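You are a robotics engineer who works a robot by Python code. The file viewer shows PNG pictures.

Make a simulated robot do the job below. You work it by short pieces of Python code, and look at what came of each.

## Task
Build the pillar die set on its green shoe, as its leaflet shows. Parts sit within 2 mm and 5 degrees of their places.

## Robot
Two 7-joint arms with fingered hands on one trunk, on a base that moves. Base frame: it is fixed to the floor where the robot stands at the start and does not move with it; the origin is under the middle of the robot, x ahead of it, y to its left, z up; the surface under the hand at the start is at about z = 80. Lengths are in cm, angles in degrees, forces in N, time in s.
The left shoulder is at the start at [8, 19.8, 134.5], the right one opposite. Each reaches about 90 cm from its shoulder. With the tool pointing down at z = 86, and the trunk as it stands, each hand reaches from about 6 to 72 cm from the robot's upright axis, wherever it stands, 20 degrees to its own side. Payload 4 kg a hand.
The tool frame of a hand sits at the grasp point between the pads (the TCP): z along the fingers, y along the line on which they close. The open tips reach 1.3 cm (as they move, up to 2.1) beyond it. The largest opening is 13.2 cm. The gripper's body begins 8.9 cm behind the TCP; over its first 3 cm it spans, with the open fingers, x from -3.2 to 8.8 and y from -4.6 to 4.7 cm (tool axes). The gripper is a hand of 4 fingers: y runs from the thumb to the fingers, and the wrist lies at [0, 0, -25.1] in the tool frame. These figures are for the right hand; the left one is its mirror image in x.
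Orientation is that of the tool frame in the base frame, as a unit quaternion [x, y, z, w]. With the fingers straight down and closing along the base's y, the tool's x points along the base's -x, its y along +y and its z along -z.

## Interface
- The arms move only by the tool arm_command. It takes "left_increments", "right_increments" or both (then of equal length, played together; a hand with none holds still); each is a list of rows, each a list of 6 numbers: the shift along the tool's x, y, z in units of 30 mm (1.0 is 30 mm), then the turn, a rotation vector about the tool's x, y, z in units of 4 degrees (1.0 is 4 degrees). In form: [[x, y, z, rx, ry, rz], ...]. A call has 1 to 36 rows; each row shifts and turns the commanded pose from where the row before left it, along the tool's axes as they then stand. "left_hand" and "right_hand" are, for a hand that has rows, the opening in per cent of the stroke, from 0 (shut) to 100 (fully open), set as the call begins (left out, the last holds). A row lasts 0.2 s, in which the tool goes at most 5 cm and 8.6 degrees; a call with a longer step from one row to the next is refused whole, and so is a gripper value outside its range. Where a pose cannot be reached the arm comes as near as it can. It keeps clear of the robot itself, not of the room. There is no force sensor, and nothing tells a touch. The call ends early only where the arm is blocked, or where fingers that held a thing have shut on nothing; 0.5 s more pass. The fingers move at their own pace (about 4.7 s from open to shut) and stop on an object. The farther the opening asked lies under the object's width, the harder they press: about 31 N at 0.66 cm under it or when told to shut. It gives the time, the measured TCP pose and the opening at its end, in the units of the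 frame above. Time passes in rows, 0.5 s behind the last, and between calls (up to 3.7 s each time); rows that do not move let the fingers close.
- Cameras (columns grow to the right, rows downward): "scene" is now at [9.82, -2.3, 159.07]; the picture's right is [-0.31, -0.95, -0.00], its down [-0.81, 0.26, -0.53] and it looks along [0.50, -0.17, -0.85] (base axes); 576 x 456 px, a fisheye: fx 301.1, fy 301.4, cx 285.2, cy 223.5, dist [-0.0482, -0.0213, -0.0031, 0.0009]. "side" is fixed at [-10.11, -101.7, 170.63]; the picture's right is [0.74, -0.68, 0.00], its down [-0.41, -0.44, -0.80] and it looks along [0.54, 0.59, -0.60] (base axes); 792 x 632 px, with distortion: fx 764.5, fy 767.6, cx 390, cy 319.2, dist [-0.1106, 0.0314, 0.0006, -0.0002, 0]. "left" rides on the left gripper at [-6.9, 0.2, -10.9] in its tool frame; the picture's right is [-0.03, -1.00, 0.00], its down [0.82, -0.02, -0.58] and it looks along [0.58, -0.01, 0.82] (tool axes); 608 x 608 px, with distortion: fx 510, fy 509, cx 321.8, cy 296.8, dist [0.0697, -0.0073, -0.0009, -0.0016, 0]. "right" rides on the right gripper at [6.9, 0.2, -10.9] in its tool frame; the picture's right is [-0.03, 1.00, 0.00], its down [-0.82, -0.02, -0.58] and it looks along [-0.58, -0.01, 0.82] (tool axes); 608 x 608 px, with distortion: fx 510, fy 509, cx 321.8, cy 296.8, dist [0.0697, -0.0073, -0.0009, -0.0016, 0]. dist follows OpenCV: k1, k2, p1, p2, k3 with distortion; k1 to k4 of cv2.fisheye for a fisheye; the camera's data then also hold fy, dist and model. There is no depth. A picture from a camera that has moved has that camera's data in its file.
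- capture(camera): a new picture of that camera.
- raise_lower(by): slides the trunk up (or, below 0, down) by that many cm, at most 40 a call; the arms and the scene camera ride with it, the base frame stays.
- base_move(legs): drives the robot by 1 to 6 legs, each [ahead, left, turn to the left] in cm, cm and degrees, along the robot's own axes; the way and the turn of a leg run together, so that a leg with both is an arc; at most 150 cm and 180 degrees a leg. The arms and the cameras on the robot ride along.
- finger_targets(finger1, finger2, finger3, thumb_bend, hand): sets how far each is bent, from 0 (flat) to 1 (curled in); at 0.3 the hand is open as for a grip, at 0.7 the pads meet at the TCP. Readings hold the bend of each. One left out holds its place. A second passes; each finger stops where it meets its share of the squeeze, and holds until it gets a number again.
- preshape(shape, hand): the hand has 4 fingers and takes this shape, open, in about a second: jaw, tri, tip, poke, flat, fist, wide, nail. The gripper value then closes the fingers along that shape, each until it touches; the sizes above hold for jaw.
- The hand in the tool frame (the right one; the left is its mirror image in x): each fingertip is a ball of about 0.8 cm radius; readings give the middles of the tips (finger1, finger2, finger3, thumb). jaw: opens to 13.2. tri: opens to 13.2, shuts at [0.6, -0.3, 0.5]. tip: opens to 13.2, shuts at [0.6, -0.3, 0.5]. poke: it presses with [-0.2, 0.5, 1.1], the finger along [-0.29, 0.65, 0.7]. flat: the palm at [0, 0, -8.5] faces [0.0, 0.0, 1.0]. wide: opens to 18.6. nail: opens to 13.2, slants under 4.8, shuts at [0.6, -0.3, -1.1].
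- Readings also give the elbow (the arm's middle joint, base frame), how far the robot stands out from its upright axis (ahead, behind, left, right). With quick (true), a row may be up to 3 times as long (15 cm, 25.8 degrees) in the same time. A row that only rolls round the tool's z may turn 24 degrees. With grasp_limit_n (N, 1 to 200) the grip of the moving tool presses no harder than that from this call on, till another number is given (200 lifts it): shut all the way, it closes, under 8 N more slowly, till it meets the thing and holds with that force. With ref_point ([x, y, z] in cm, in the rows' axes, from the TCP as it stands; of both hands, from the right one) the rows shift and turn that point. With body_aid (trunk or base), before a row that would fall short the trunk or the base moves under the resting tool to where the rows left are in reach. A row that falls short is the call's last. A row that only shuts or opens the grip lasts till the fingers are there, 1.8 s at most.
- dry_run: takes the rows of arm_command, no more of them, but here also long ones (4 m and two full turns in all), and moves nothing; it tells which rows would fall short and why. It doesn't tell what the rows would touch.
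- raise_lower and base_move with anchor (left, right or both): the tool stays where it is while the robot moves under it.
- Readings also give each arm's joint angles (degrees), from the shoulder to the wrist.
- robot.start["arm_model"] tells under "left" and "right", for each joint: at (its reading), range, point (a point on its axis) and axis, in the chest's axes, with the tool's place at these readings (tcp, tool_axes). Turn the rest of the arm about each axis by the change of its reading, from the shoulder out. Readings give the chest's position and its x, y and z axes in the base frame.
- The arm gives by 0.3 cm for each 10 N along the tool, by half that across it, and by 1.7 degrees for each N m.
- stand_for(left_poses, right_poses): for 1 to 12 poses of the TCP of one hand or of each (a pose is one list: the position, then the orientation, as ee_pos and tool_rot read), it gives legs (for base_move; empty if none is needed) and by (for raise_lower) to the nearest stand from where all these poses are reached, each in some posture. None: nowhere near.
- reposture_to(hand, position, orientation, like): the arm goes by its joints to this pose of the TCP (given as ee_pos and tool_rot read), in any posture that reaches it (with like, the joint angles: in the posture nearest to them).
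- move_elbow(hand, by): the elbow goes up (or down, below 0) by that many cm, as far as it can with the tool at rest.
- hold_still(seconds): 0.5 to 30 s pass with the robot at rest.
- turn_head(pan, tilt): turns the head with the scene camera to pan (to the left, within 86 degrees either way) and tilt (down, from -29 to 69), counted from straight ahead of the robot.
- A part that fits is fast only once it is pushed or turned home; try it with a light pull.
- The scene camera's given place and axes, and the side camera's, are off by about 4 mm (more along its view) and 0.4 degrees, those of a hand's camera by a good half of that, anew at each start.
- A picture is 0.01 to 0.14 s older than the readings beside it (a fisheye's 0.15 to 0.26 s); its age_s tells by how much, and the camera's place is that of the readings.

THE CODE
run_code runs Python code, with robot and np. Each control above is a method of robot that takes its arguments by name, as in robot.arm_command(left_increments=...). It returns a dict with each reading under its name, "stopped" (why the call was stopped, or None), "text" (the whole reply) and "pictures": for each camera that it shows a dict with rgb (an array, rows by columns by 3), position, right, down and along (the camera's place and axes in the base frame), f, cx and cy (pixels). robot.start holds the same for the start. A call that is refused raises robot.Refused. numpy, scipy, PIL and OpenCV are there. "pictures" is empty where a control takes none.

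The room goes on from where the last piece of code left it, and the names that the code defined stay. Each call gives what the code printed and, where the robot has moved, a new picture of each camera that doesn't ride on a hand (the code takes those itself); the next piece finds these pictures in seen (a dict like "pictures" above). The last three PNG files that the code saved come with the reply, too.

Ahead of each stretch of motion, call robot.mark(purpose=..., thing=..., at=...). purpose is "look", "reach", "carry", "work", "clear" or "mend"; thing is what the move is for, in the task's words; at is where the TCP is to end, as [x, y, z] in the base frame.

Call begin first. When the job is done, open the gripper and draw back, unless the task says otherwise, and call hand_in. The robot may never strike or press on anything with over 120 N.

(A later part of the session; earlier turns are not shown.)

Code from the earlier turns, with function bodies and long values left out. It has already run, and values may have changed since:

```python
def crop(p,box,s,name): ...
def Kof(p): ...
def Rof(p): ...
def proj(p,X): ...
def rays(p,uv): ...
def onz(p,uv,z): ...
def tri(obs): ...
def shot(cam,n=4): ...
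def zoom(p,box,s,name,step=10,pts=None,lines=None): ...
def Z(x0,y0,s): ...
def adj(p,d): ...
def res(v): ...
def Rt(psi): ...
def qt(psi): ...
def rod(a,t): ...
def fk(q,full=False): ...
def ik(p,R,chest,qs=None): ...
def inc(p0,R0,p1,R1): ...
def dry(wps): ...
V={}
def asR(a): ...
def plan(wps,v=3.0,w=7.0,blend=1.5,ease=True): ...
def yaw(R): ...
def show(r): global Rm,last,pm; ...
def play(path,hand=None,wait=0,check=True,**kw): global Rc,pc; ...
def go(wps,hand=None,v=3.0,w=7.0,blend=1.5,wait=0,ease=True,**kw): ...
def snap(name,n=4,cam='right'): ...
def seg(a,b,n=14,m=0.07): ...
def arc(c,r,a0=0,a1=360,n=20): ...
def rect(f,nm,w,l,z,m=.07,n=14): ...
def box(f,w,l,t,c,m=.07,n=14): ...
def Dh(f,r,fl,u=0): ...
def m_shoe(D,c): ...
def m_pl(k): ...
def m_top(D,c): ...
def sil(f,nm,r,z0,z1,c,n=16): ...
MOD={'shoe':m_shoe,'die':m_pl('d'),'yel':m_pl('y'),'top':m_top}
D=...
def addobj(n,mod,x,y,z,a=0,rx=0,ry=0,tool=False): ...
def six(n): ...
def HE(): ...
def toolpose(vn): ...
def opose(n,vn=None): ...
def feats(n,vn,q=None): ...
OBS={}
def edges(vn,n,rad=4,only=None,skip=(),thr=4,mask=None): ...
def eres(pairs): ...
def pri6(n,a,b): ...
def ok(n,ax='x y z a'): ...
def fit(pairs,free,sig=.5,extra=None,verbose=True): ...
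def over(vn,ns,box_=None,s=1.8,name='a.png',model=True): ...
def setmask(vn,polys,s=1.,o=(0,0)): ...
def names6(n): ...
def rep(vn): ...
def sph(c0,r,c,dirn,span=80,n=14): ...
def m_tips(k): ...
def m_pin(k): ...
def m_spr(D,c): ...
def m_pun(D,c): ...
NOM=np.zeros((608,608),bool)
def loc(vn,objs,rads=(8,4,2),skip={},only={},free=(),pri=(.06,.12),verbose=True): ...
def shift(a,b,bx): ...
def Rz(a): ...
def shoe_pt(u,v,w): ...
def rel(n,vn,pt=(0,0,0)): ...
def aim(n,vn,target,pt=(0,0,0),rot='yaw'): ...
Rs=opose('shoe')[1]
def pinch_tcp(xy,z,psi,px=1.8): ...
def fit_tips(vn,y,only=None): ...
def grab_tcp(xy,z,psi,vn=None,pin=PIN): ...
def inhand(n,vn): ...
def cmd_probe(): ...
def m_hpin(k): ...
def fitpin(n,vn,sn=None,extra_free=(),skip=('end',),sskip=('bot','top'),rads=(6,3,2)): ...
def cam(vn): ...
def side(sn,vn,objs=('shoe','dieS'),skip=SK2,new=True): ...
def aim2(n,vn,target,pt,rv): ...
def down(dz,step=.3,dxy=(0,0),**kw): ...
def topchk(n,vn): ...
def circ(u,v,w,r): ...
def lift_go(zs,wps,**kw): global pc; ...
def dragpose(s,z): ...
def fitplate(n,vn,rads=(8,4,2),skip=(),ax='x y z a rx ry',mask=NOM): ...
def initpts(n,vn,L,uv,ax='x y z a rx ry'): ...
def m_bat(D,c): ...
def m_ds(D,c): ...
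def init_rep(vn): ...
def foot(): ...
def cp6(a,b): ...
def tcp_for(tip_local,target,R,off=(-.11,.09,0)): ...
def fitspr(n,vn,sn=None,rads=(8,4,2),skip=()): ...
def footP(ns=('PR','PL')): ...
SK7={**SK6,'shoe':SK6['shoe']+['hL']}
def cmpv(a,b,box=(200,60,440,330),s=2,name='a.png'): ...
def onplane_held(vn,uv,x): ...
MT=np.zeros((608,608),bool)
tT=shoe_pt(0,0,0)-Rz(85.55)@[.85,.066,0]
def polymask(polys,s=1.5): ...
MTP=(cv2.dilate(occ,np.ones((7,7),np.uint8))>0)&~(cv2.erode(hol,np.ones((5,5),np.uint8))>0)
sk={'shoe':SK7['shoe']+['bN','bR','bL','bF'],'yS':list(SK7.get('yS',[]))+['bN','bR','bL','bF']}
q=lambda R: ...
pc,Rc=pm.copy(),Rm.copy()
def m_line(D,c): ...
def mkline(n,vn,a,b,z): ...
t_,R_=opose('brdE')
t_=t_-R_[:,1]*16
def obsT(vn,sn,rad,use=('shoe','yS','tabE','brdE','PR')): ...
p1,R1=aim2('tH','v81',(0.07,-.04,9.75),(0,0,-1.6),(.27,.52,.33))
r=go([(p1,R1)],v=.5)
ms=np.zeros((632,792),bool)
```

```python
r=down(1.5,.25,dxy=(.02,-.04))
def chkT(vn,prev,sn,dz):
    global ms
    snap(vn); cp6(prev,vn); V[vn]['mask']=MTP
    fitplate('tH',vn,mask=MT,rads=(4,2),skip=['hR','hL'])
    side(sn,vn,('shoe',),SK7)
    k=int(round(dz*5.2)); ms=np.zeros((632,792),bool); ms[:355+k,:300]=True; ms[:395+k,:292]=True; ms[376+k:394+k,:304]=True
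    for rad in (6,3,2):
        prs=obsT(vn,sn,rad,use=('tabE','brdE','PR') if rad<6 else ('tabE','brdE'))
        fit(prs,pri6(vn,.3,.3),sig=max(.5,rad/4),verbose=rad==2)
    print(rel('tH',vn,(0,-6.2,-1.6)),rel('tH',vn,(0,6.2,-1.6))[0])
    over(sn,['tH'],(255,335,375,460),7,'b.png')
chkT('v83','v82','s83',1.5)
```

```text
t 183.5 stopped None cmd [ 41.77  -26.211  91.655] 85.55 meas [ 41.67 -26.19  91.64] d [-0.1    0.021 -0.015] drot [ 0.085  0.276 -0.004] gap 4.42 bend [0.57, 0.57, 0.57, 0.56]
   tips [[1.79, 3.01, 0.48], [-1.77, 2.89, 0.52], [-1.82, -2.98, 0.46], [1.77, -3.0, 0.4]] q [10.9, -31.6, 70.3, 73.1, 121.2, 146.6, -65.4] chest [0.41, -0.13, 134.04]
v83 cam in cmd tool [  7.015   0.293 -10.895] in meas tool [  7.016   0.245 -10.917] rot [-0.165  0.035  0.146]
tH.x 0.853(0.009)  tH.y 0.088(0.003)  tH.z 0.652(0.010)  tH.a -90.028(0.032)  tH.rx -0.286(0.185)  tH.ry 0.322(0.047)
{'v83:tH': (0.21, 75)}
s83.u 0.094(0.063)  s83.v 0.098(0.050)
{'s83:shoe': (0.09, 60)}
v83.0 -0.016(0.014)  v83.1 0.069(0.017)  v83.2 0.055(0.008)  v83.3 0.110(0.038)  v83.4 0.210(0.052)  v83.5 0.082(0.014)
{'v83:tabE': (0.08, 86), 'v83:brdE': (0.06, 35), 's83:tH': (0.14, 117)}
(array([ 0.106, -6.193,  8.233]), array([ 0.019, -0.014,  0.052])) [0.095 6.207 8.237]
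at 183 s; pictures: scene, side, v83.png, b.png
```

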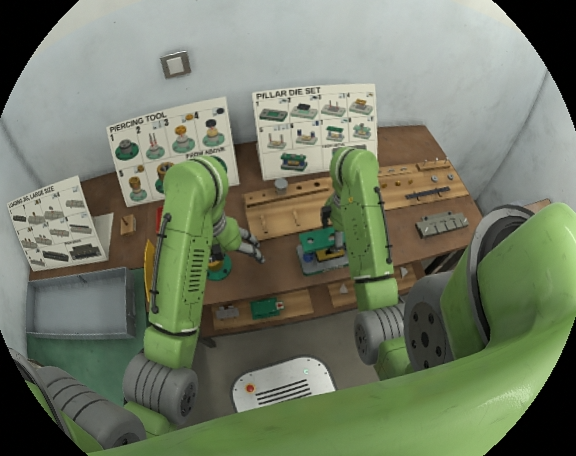

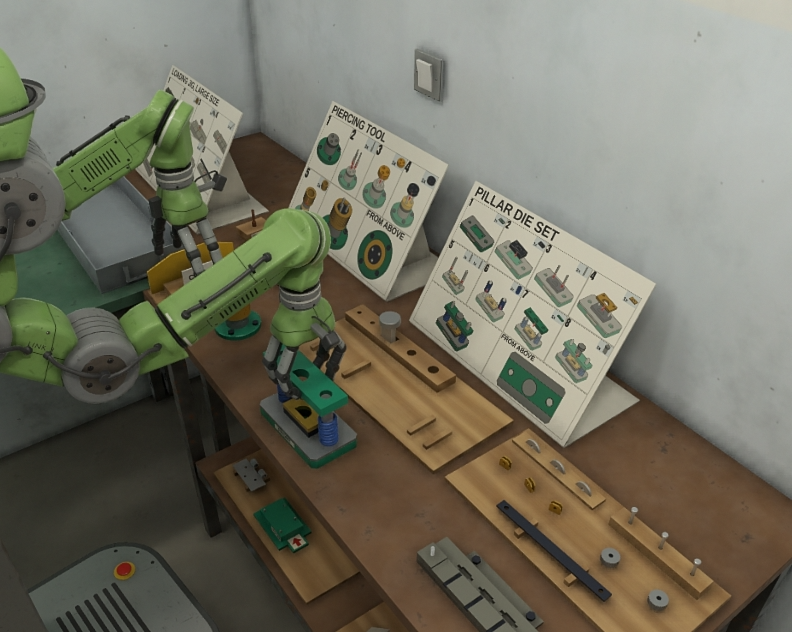

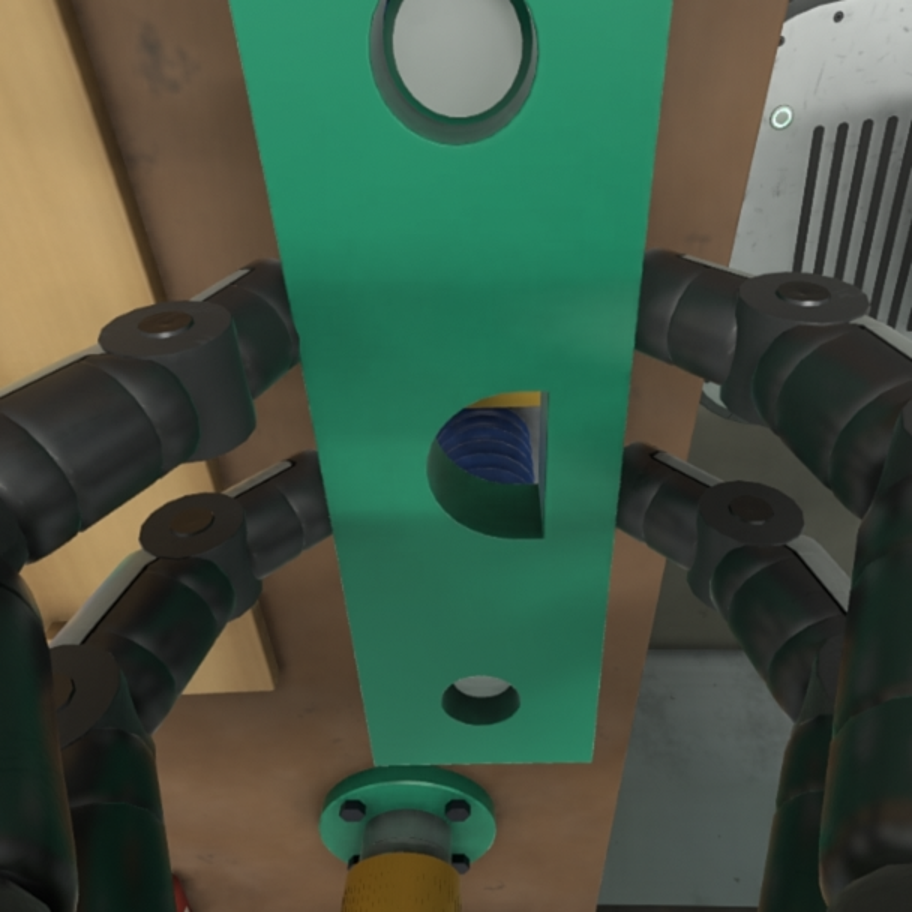

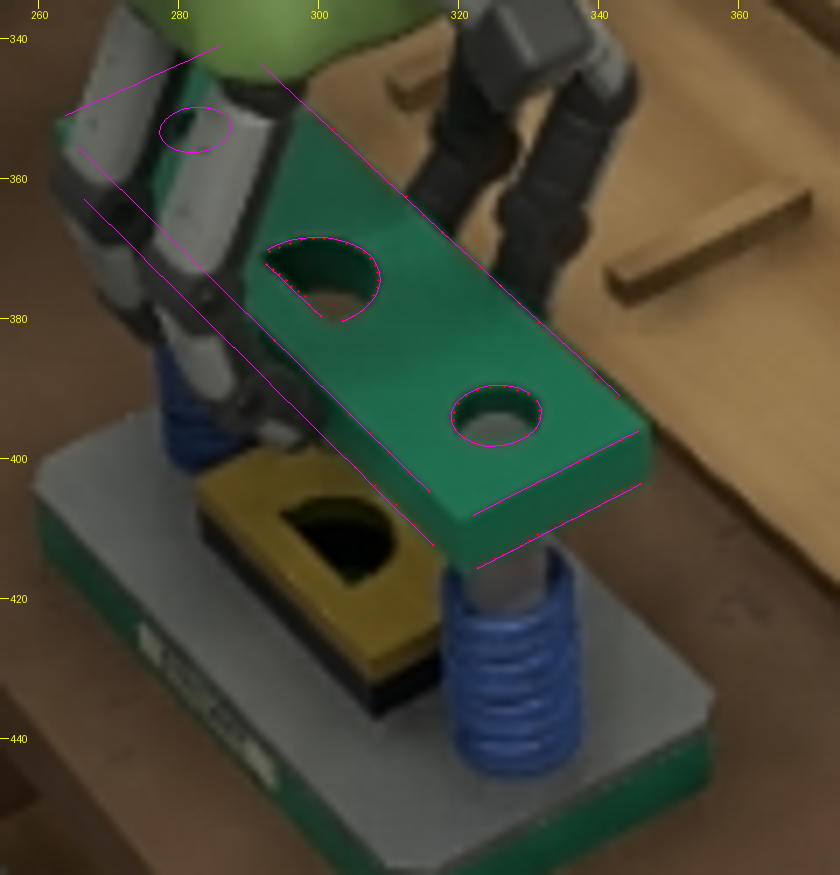

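```python
p0=pc.copy(); dd=Rs@[-.05,0,0]
r=play([(p0+dd*min(1,z/1.5)+[0,0,-z],Rc) for z in (.25,.6,1.0,1.4,1.8,2.2,2.55,2.85,3.1,3.25)])
chkT('v84','v83','s84',4.7)
cmpv('v83','v84',(130,0,480,520),1.3)
```

```text
t 185.9 stopped None cmd [ 41.72  -26.207  88.405] 85.55 meas [ 41.61 -26.2   88.43] d [-0.11   0.007  0.025] drot [ 0.085  0.276 -0.004] gap 4.42 bend [0.57, 0.57, 0.57, 0.56]
   tips [[1.79, 3.01, 0.48], [-1.77, 2.89, 0.52], [-1.82, -2.98, 0.46], [1.77, -3.0, 0.4]] q [10.8, -29.0, 62.4, 75.3, 126.3, 139.9, -60.2] chest [0.4, -0.12, 134.05]
v84 cam in cmd tool [  6.787   0.281 -10.954] in meas tool [  6.774   0.223 -10.936] rot [-0.213 -0.002  0.028]
tH.x 0.865(0.009)  tH.y 0.090(0.003)  tH.z 0.640(0.009)  tH.a -90.032(0.033)  tH.rx -0.372(0.185)  tH.ry 0.180(0.049)
{'v84:tH': (0.24, 69)}
s84.u 0.147(0.064)  s84.v 0.170(0.051)
{'s84:shoe': (0.1, 64)}
v84.0 0.015(0.012)  v84.1 0.136(0.017)  v84.2 0.101(0.007)  v84.3 0.028(0.031)  v84.4 0.052(0.060)  v84.5 0.098(0.013)
{'v84:tabE': (0.09, 81), 'v84:brdE': (0.12, 33), 's84:tH': (0.12, 117)}
(array([ 0.085, -6.109,  5.008]), array([ 0.092, -0.264,  0.063])) [0.072 6.291 5.028]
at 186 s; pictures: scene, side, v84.png, b.png, a.png
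```

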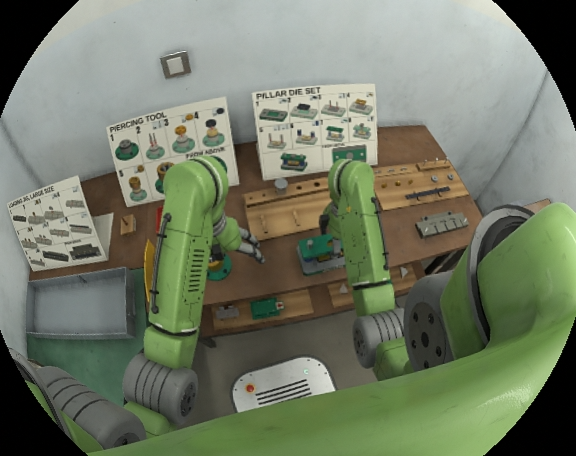

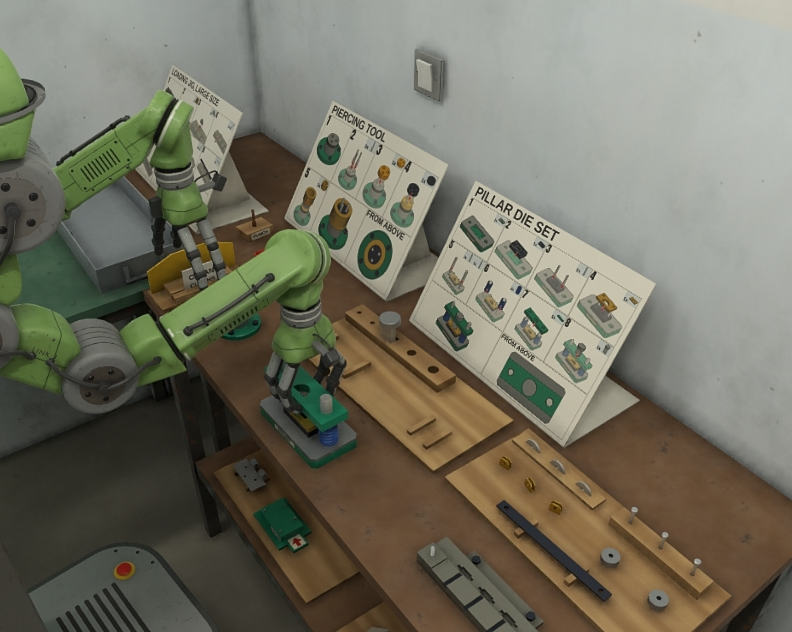

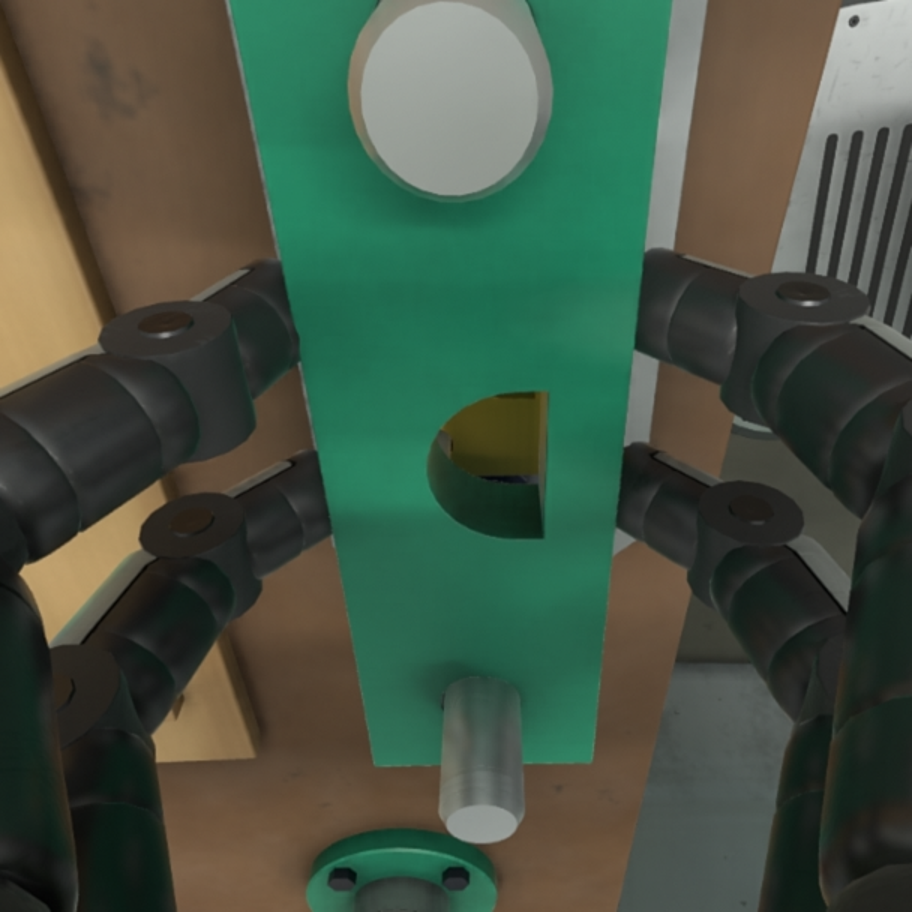

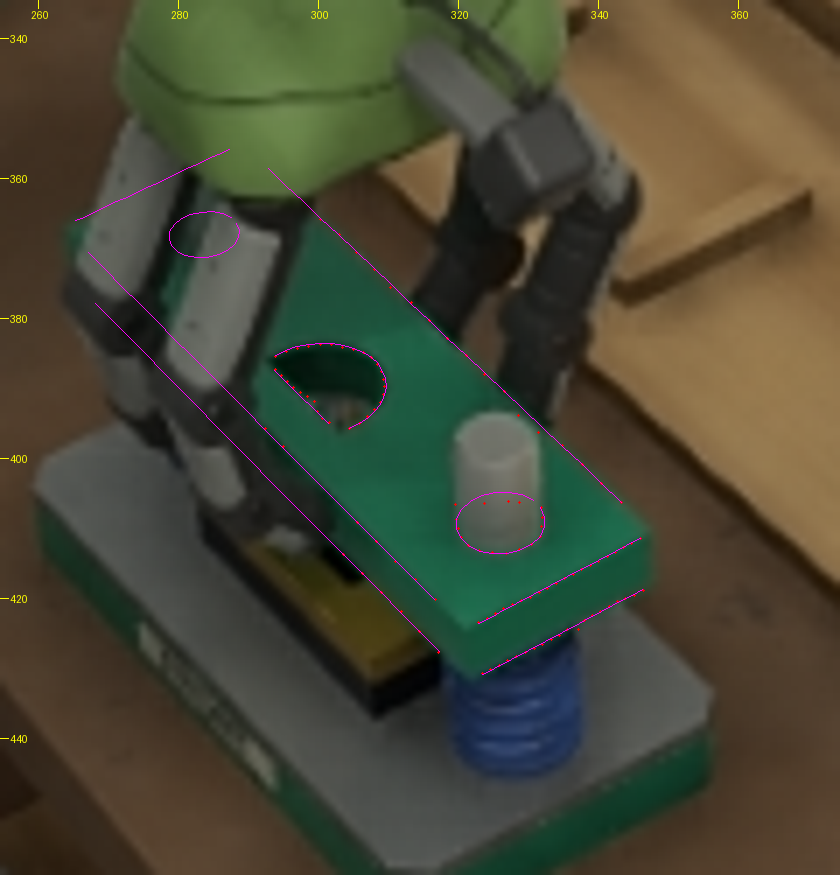

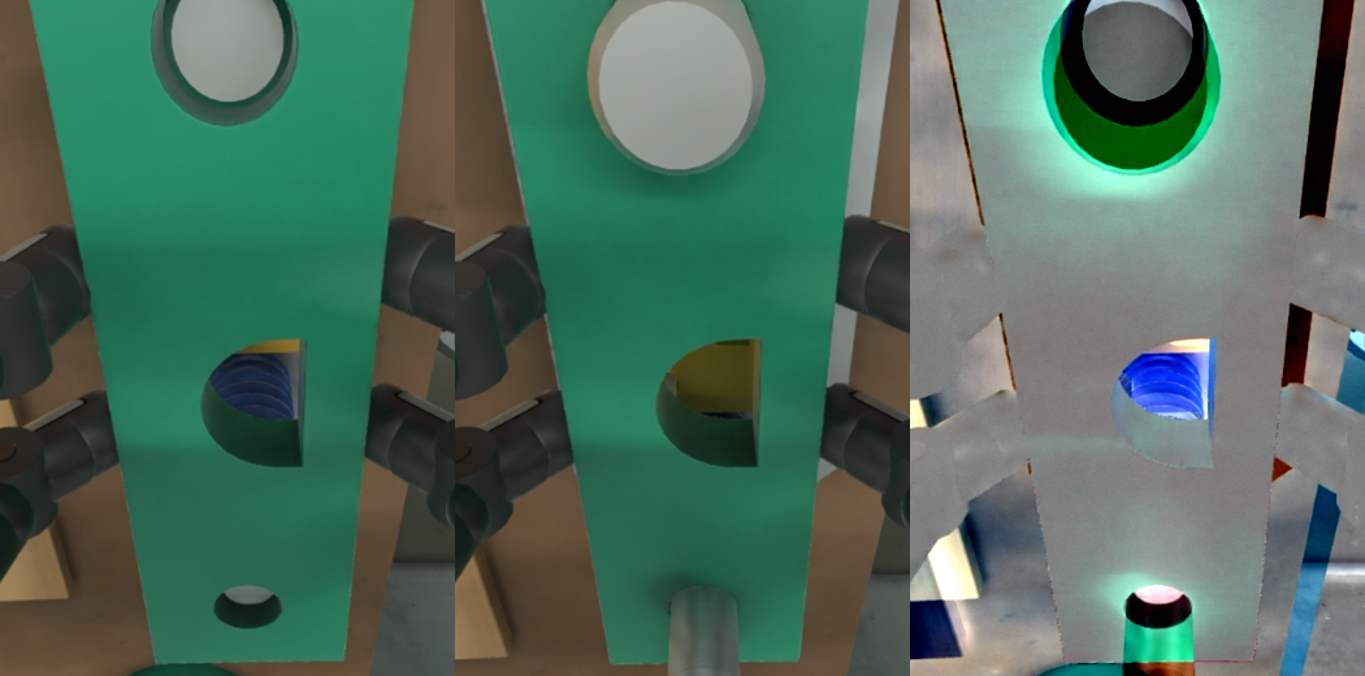

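```python
robot.mark(purpose='work',thing='green top plate',at=[float(pc[0]),float(pc[1]),float(pc[2]-.3)])
r=down(.3,.15,dxy=(-.02,-.03))
chkT('v85','v84','s85',4.8)
cmpv('v84','v85',(130,0,480,600),1.2)
```

```text
t 186.7 stopped None cmd [ 41.698 -26.236  88.105] 85.55 meas [ 41.58 -26.17  88.39] d [-0.118  0.066  0.285] drot [ 0.001  0.199 -0.005] gap 4.43 bend [0.57, 0.57, 0.57, 0.56]
   tips [[1.79, 3.01, 0.48], [-1.77, 2.89, 0.52], [-1.82, -2.98, 0.46], [1.77, -3.0, 0.4]] q [10.9, -28.8, 62.1, 75.3, 126.6, 139.6, -60.0] chest [0.16, -0.05, 133.96]
v85 cam in cmd tool [  6.72    0.314 -11.214] in meas tool [  6.78    0.228 -10.927] rot [-0.101  0.019  0.033]
tH.x 0.862(0.009)  tH.y 0.097(0.003)  tH.z 0.680(0.009)  tH.a -90.039(0.034)  tH.rx -0.381(0.194)  tH.ry 0.069(0.050)
{'v85:tH': (0.22, 70)}
s85.u 0.120(0.066)  s85.v 0.148(0.054)
{'s85:shoe': (0.11, 61)}
v85.0 0.035(0.013)  v85.1 0.169(0.016)  v85.2 0.343(0.007)  v85.3 0.030(0.032)  v85.4 -0.056(0.061)  v85.5 0.085(0.013)
{'v85:tabE': (0.09, 81), 'v85:brdE': (0.13, 33), 's85:tH': (0.13, 114)}
(array([ 0.076, -6.104,  4.977]), array([ 0.213, -0.38 ,  0.044])) [0.067 6.296 5.023]
at 187 s; pictures: scene, side, v85.png, b.png, a.png
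```

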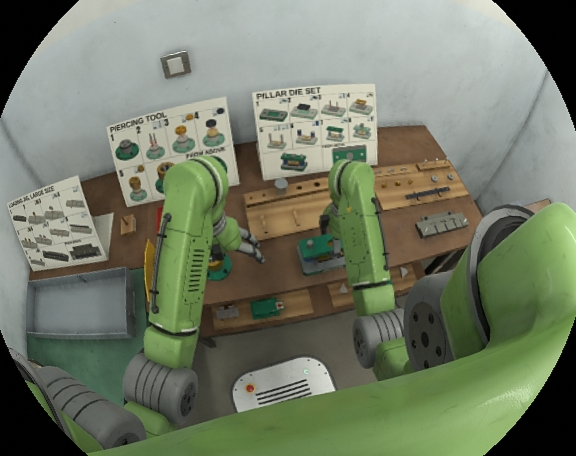

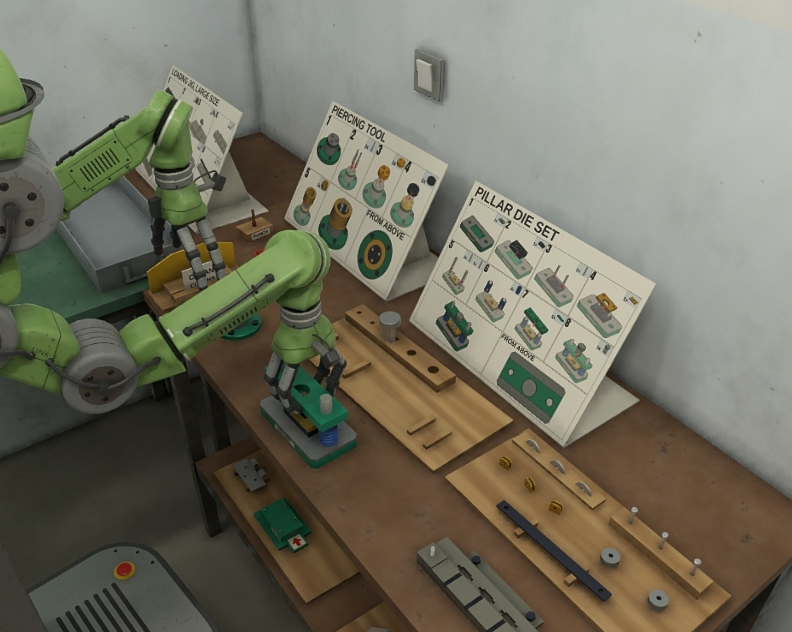

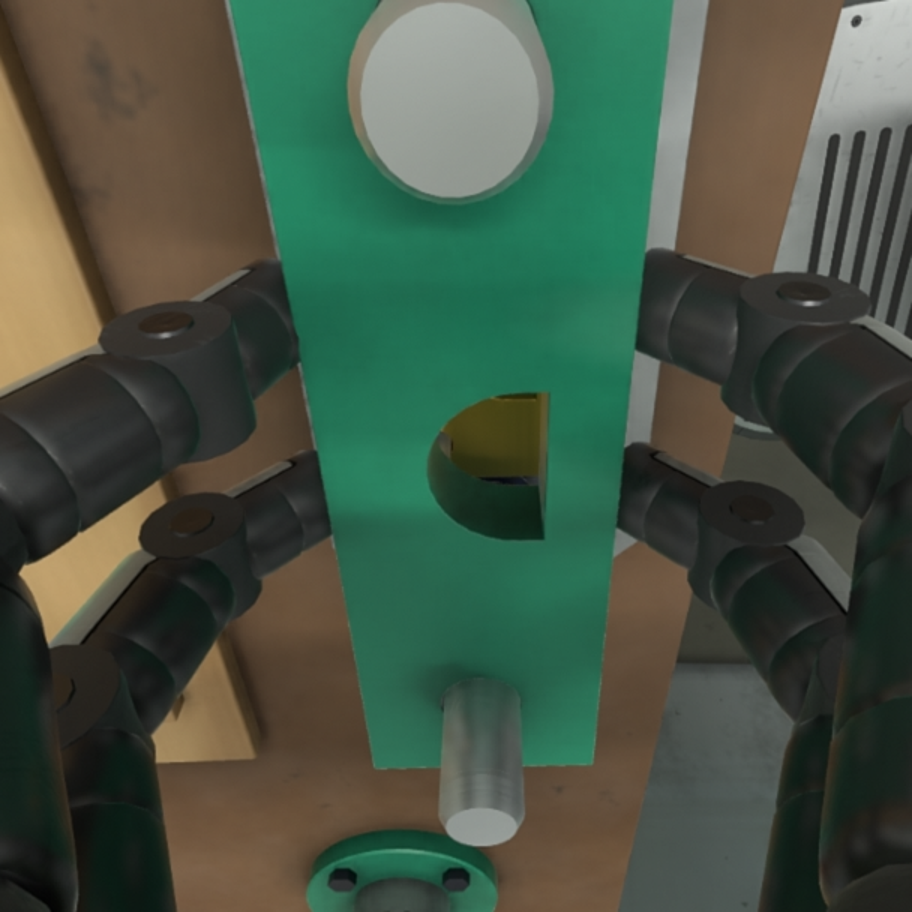

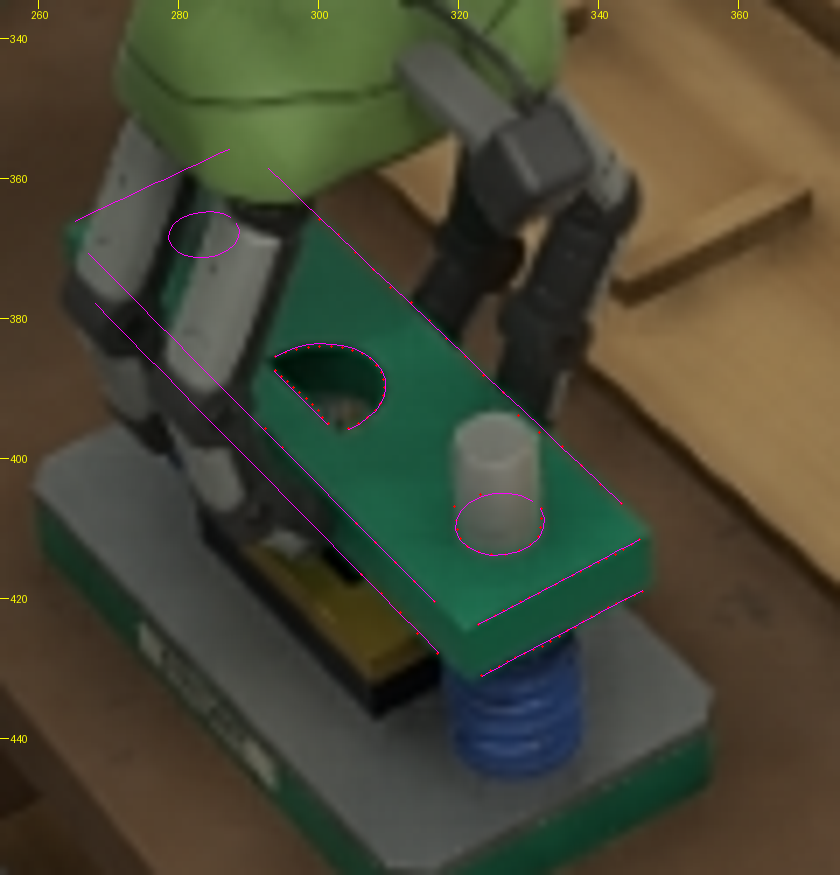

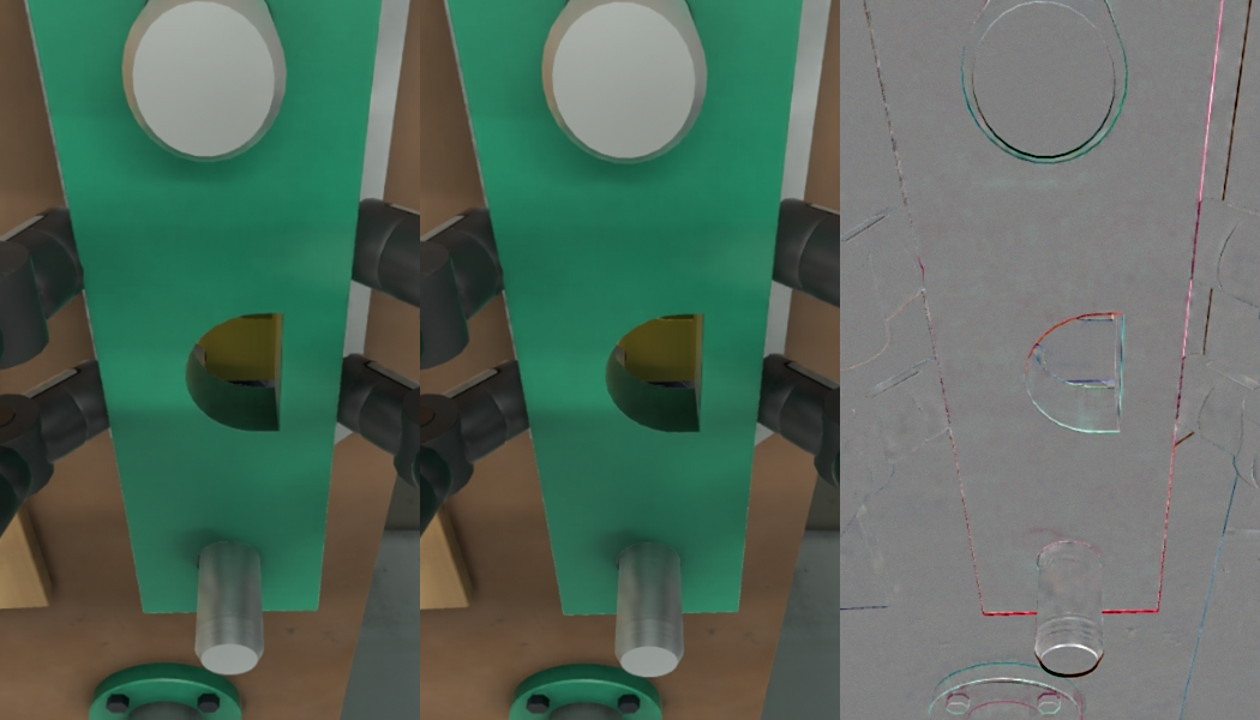

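```python
gP=np.array([65.96,-19.0,87.15])-Rz(-4)@[-.04,.06,0]
print(dry([(np.r_[pc[:2],94],85.55),(gP+[0,0,5],-4),(gP,-4)]))
robot.mark(purpose='clear',thing='green top plate',at=[float(pc[0]),float(pc[1]),94.])
r=play([(pc+[0,0,.22],Rc)],hand=46,wait=3)
snap('v86'); cp6('v85','v86')
cmpv('v85','v86',(130,0,480,600),1.2)
```

```text
every row is in reach
t 188.3 stopped None cmd [ 41.698 -26.236  88.325] 85.55 meas [ 41.61 -26.25  88.39] d [-0.088 -0.014  0.065] drot [ 0.247  0.27  -0.005] gap 6.06 bend [0.52, 0.52, 0.52, 0.51]
   tips [[1.76, 3.8, 0.48], [-1.83, 3.84, 0.57], [-1.88, -3.79, 0.47], [1.76, -3.8, 0.5]] q [11.1, -28.8, 62.0, 75.3, 126.7, 139.6, -60.2] chest [0.19, -0.07, 133.95]
v86 cam in cmd tool [  7.009   0.271 -10.905] in meas tool [  6.945   0.239 -10.867] rot [-0.09  -0.182  0.115]
at 188 s; pictures: scene, side, v86.png, a.png
```

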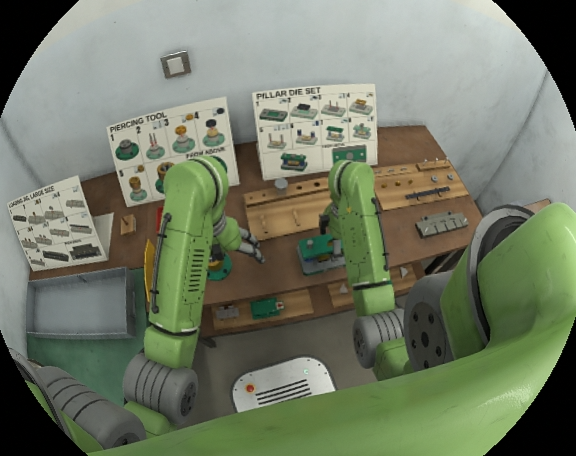

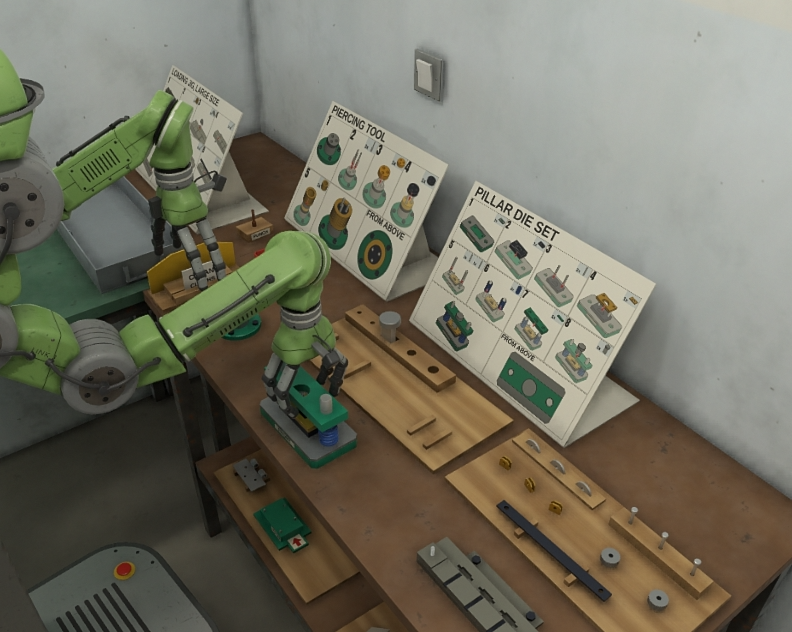

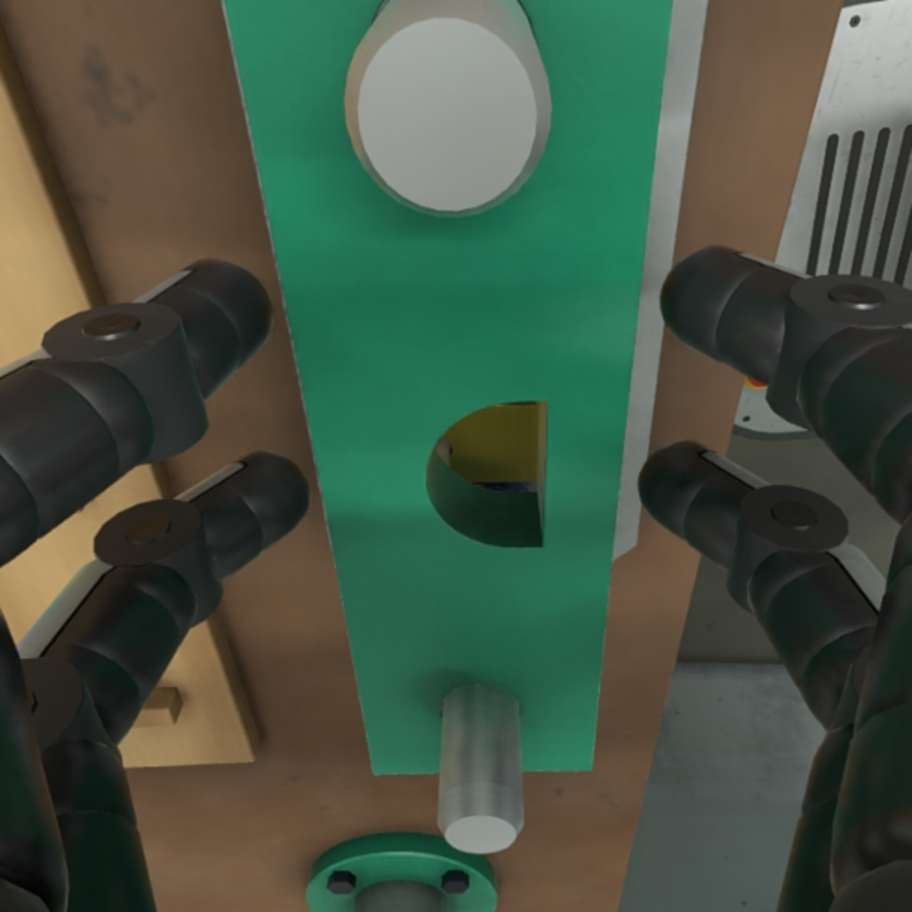

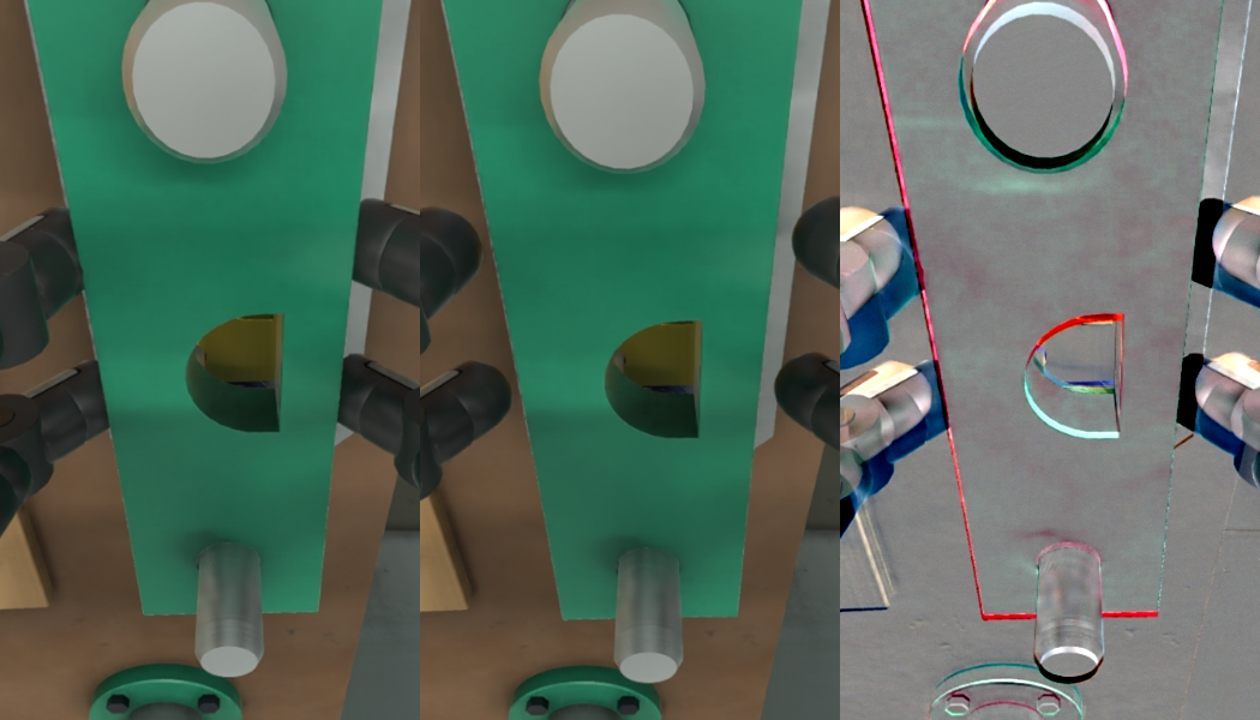

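```python
robot.mark(purpose='reach',thing='punch',at=[float(x) for x in gP])
p0=pc.copy()
r=go([(np.r_[p0[:2],92.3],Rc),(np.r_[p0[:2]+[7,1],93.4],68),(gP+[0,0,6],-4),(gP+[0,0,2.9],-4)],w=8,blend=1.0)
snap('v87'); init_rep('v87')
over('v87',['pun'],None,1.5,'a.png')
```

```text
t 192.0 stopped None cmd [ 65.996 -19.063  90.05 ] -4.0 meas [ 65.93 -18.92  89.92] d [-0.066  0.143 -0.13 ] drot [ 0.008  0.229 -0.013] gap 6.06 bend [0.52, 0.52, 0.52, 0.51]
   tips [[1.76, 3.8, 0.48], [-1.83, 3.84, 0.57], [-1.88, -3.79, 0.47], [1.76, -3.8, 0.5]] q [-0.9, 44.0, 7.8, 44.9, 139.4, 119.3, 54.5] chest [0.39, -0.08, 134.89]
v87 cam in cmd tool [  6.948   0.219 -10.86 ] in meas tool [  6.916   0.078 -10.962] rot [0.265 0.303 0.129]
at 192 s; pictures: scene, side, v87.png, a.png
```

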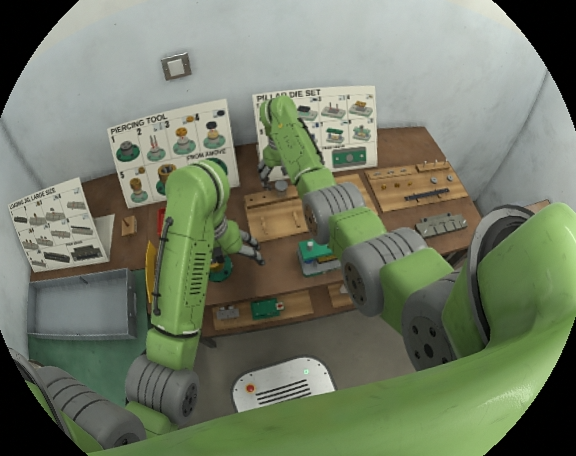

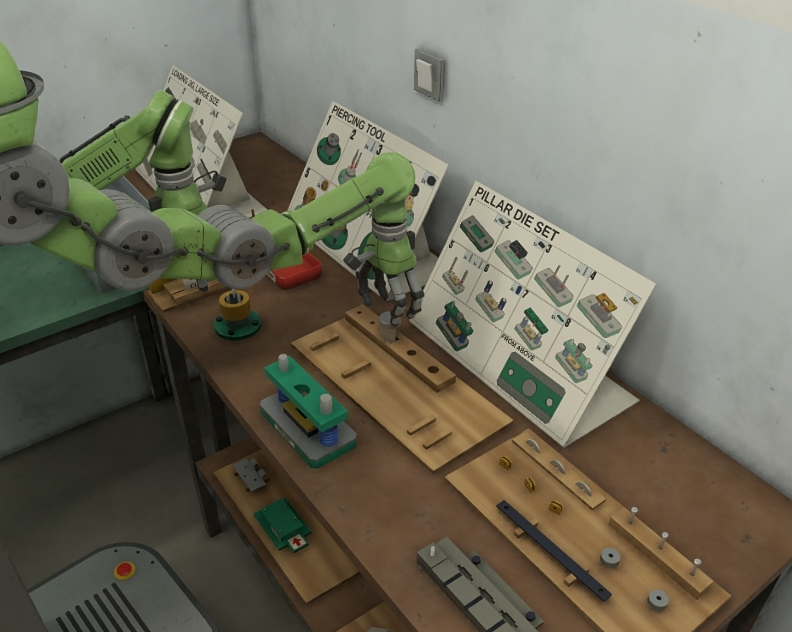

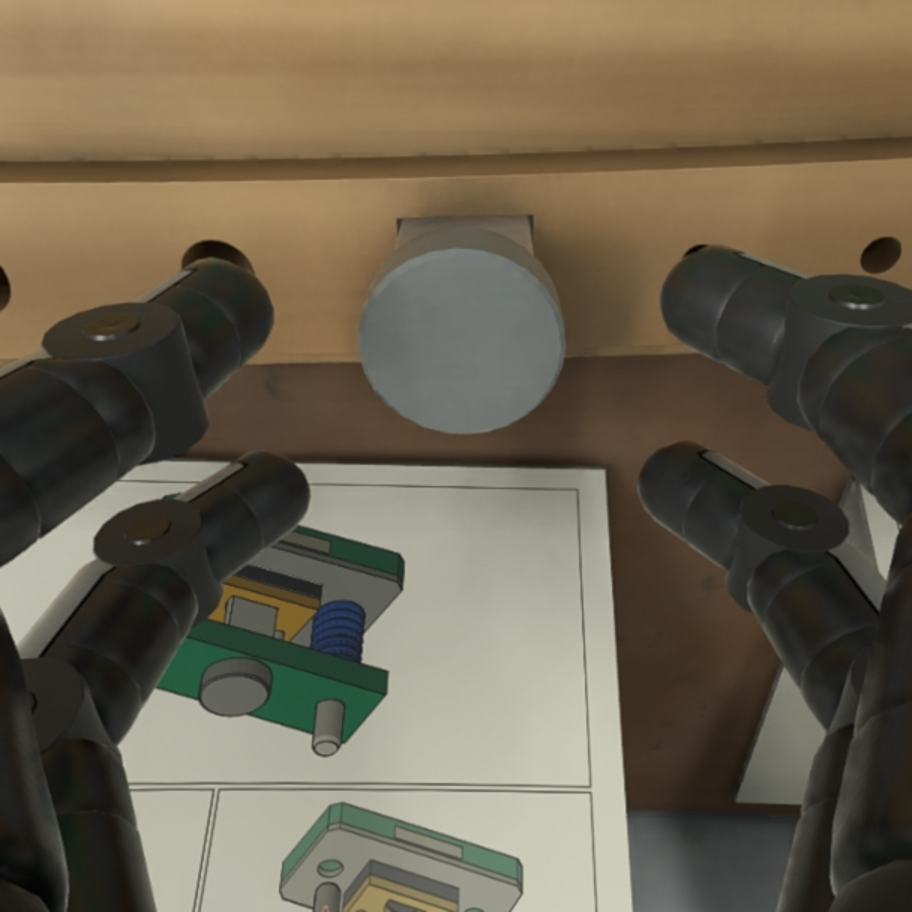

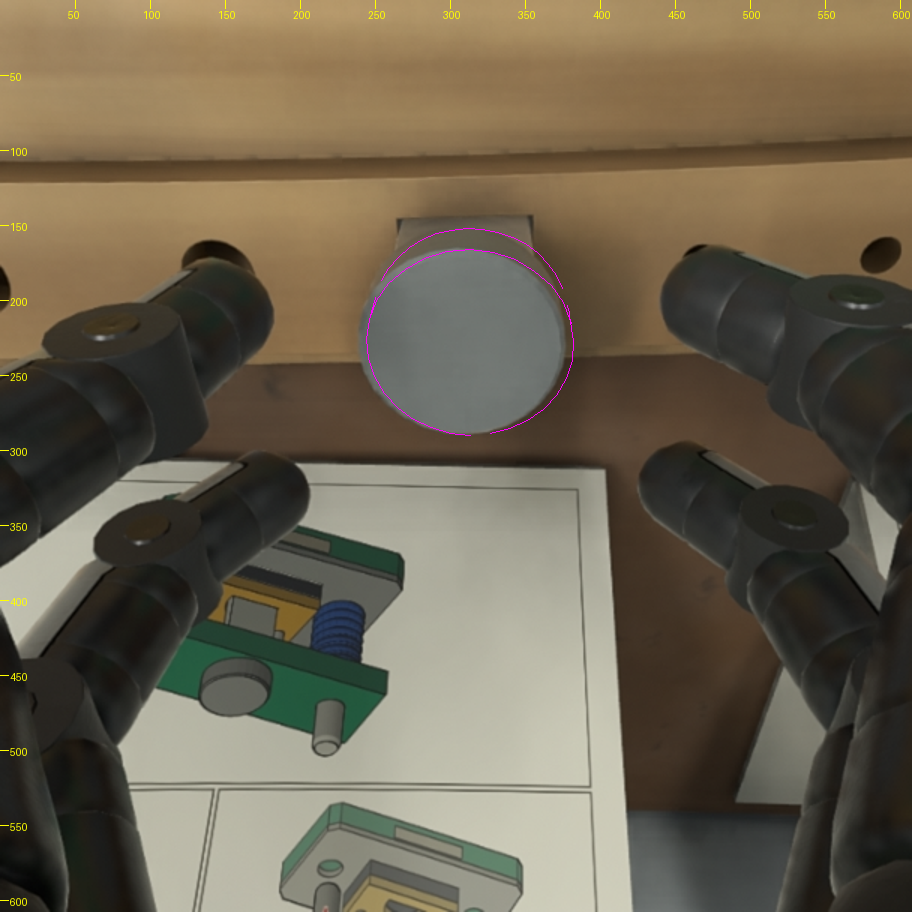

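```python
t0,R0=inhand('pun','v87'); print(t0,six('v87'))
addobj('uH','pun',t0[0],t0[1]-.14,t0[2],0,tool=True)
for rad in (4,2):
    edges('v87','uH',rad,mask=NOM,thr=2.5); fit([('v87','uH')],ok('uH','x y z'),sig=max(.5,rad/4),verbose=rad==2)
over('v87',['uH'],(220,120,400,300),5,'a.png')
zoom(cam('v87'),(220,120,400,300),5,'b.png',20)
V['s87']=shot('side',8); V['s87']['with']='v87'
zoom(V['s87'],(250,340,370,475),7,'c.png',20)
```

```text
[ 0.173  0.047 -2.356] [-0.189  0.04  -0.025 -0.163  0.441 -0.129]
uH.x 0.138(0.008)  uH.y -0.112(0.003)  uH.z -2.350(0.017)
{'v87:uH': (0.12, 56)}
at 192 s; pictures: a.png, b.png, c.png
```

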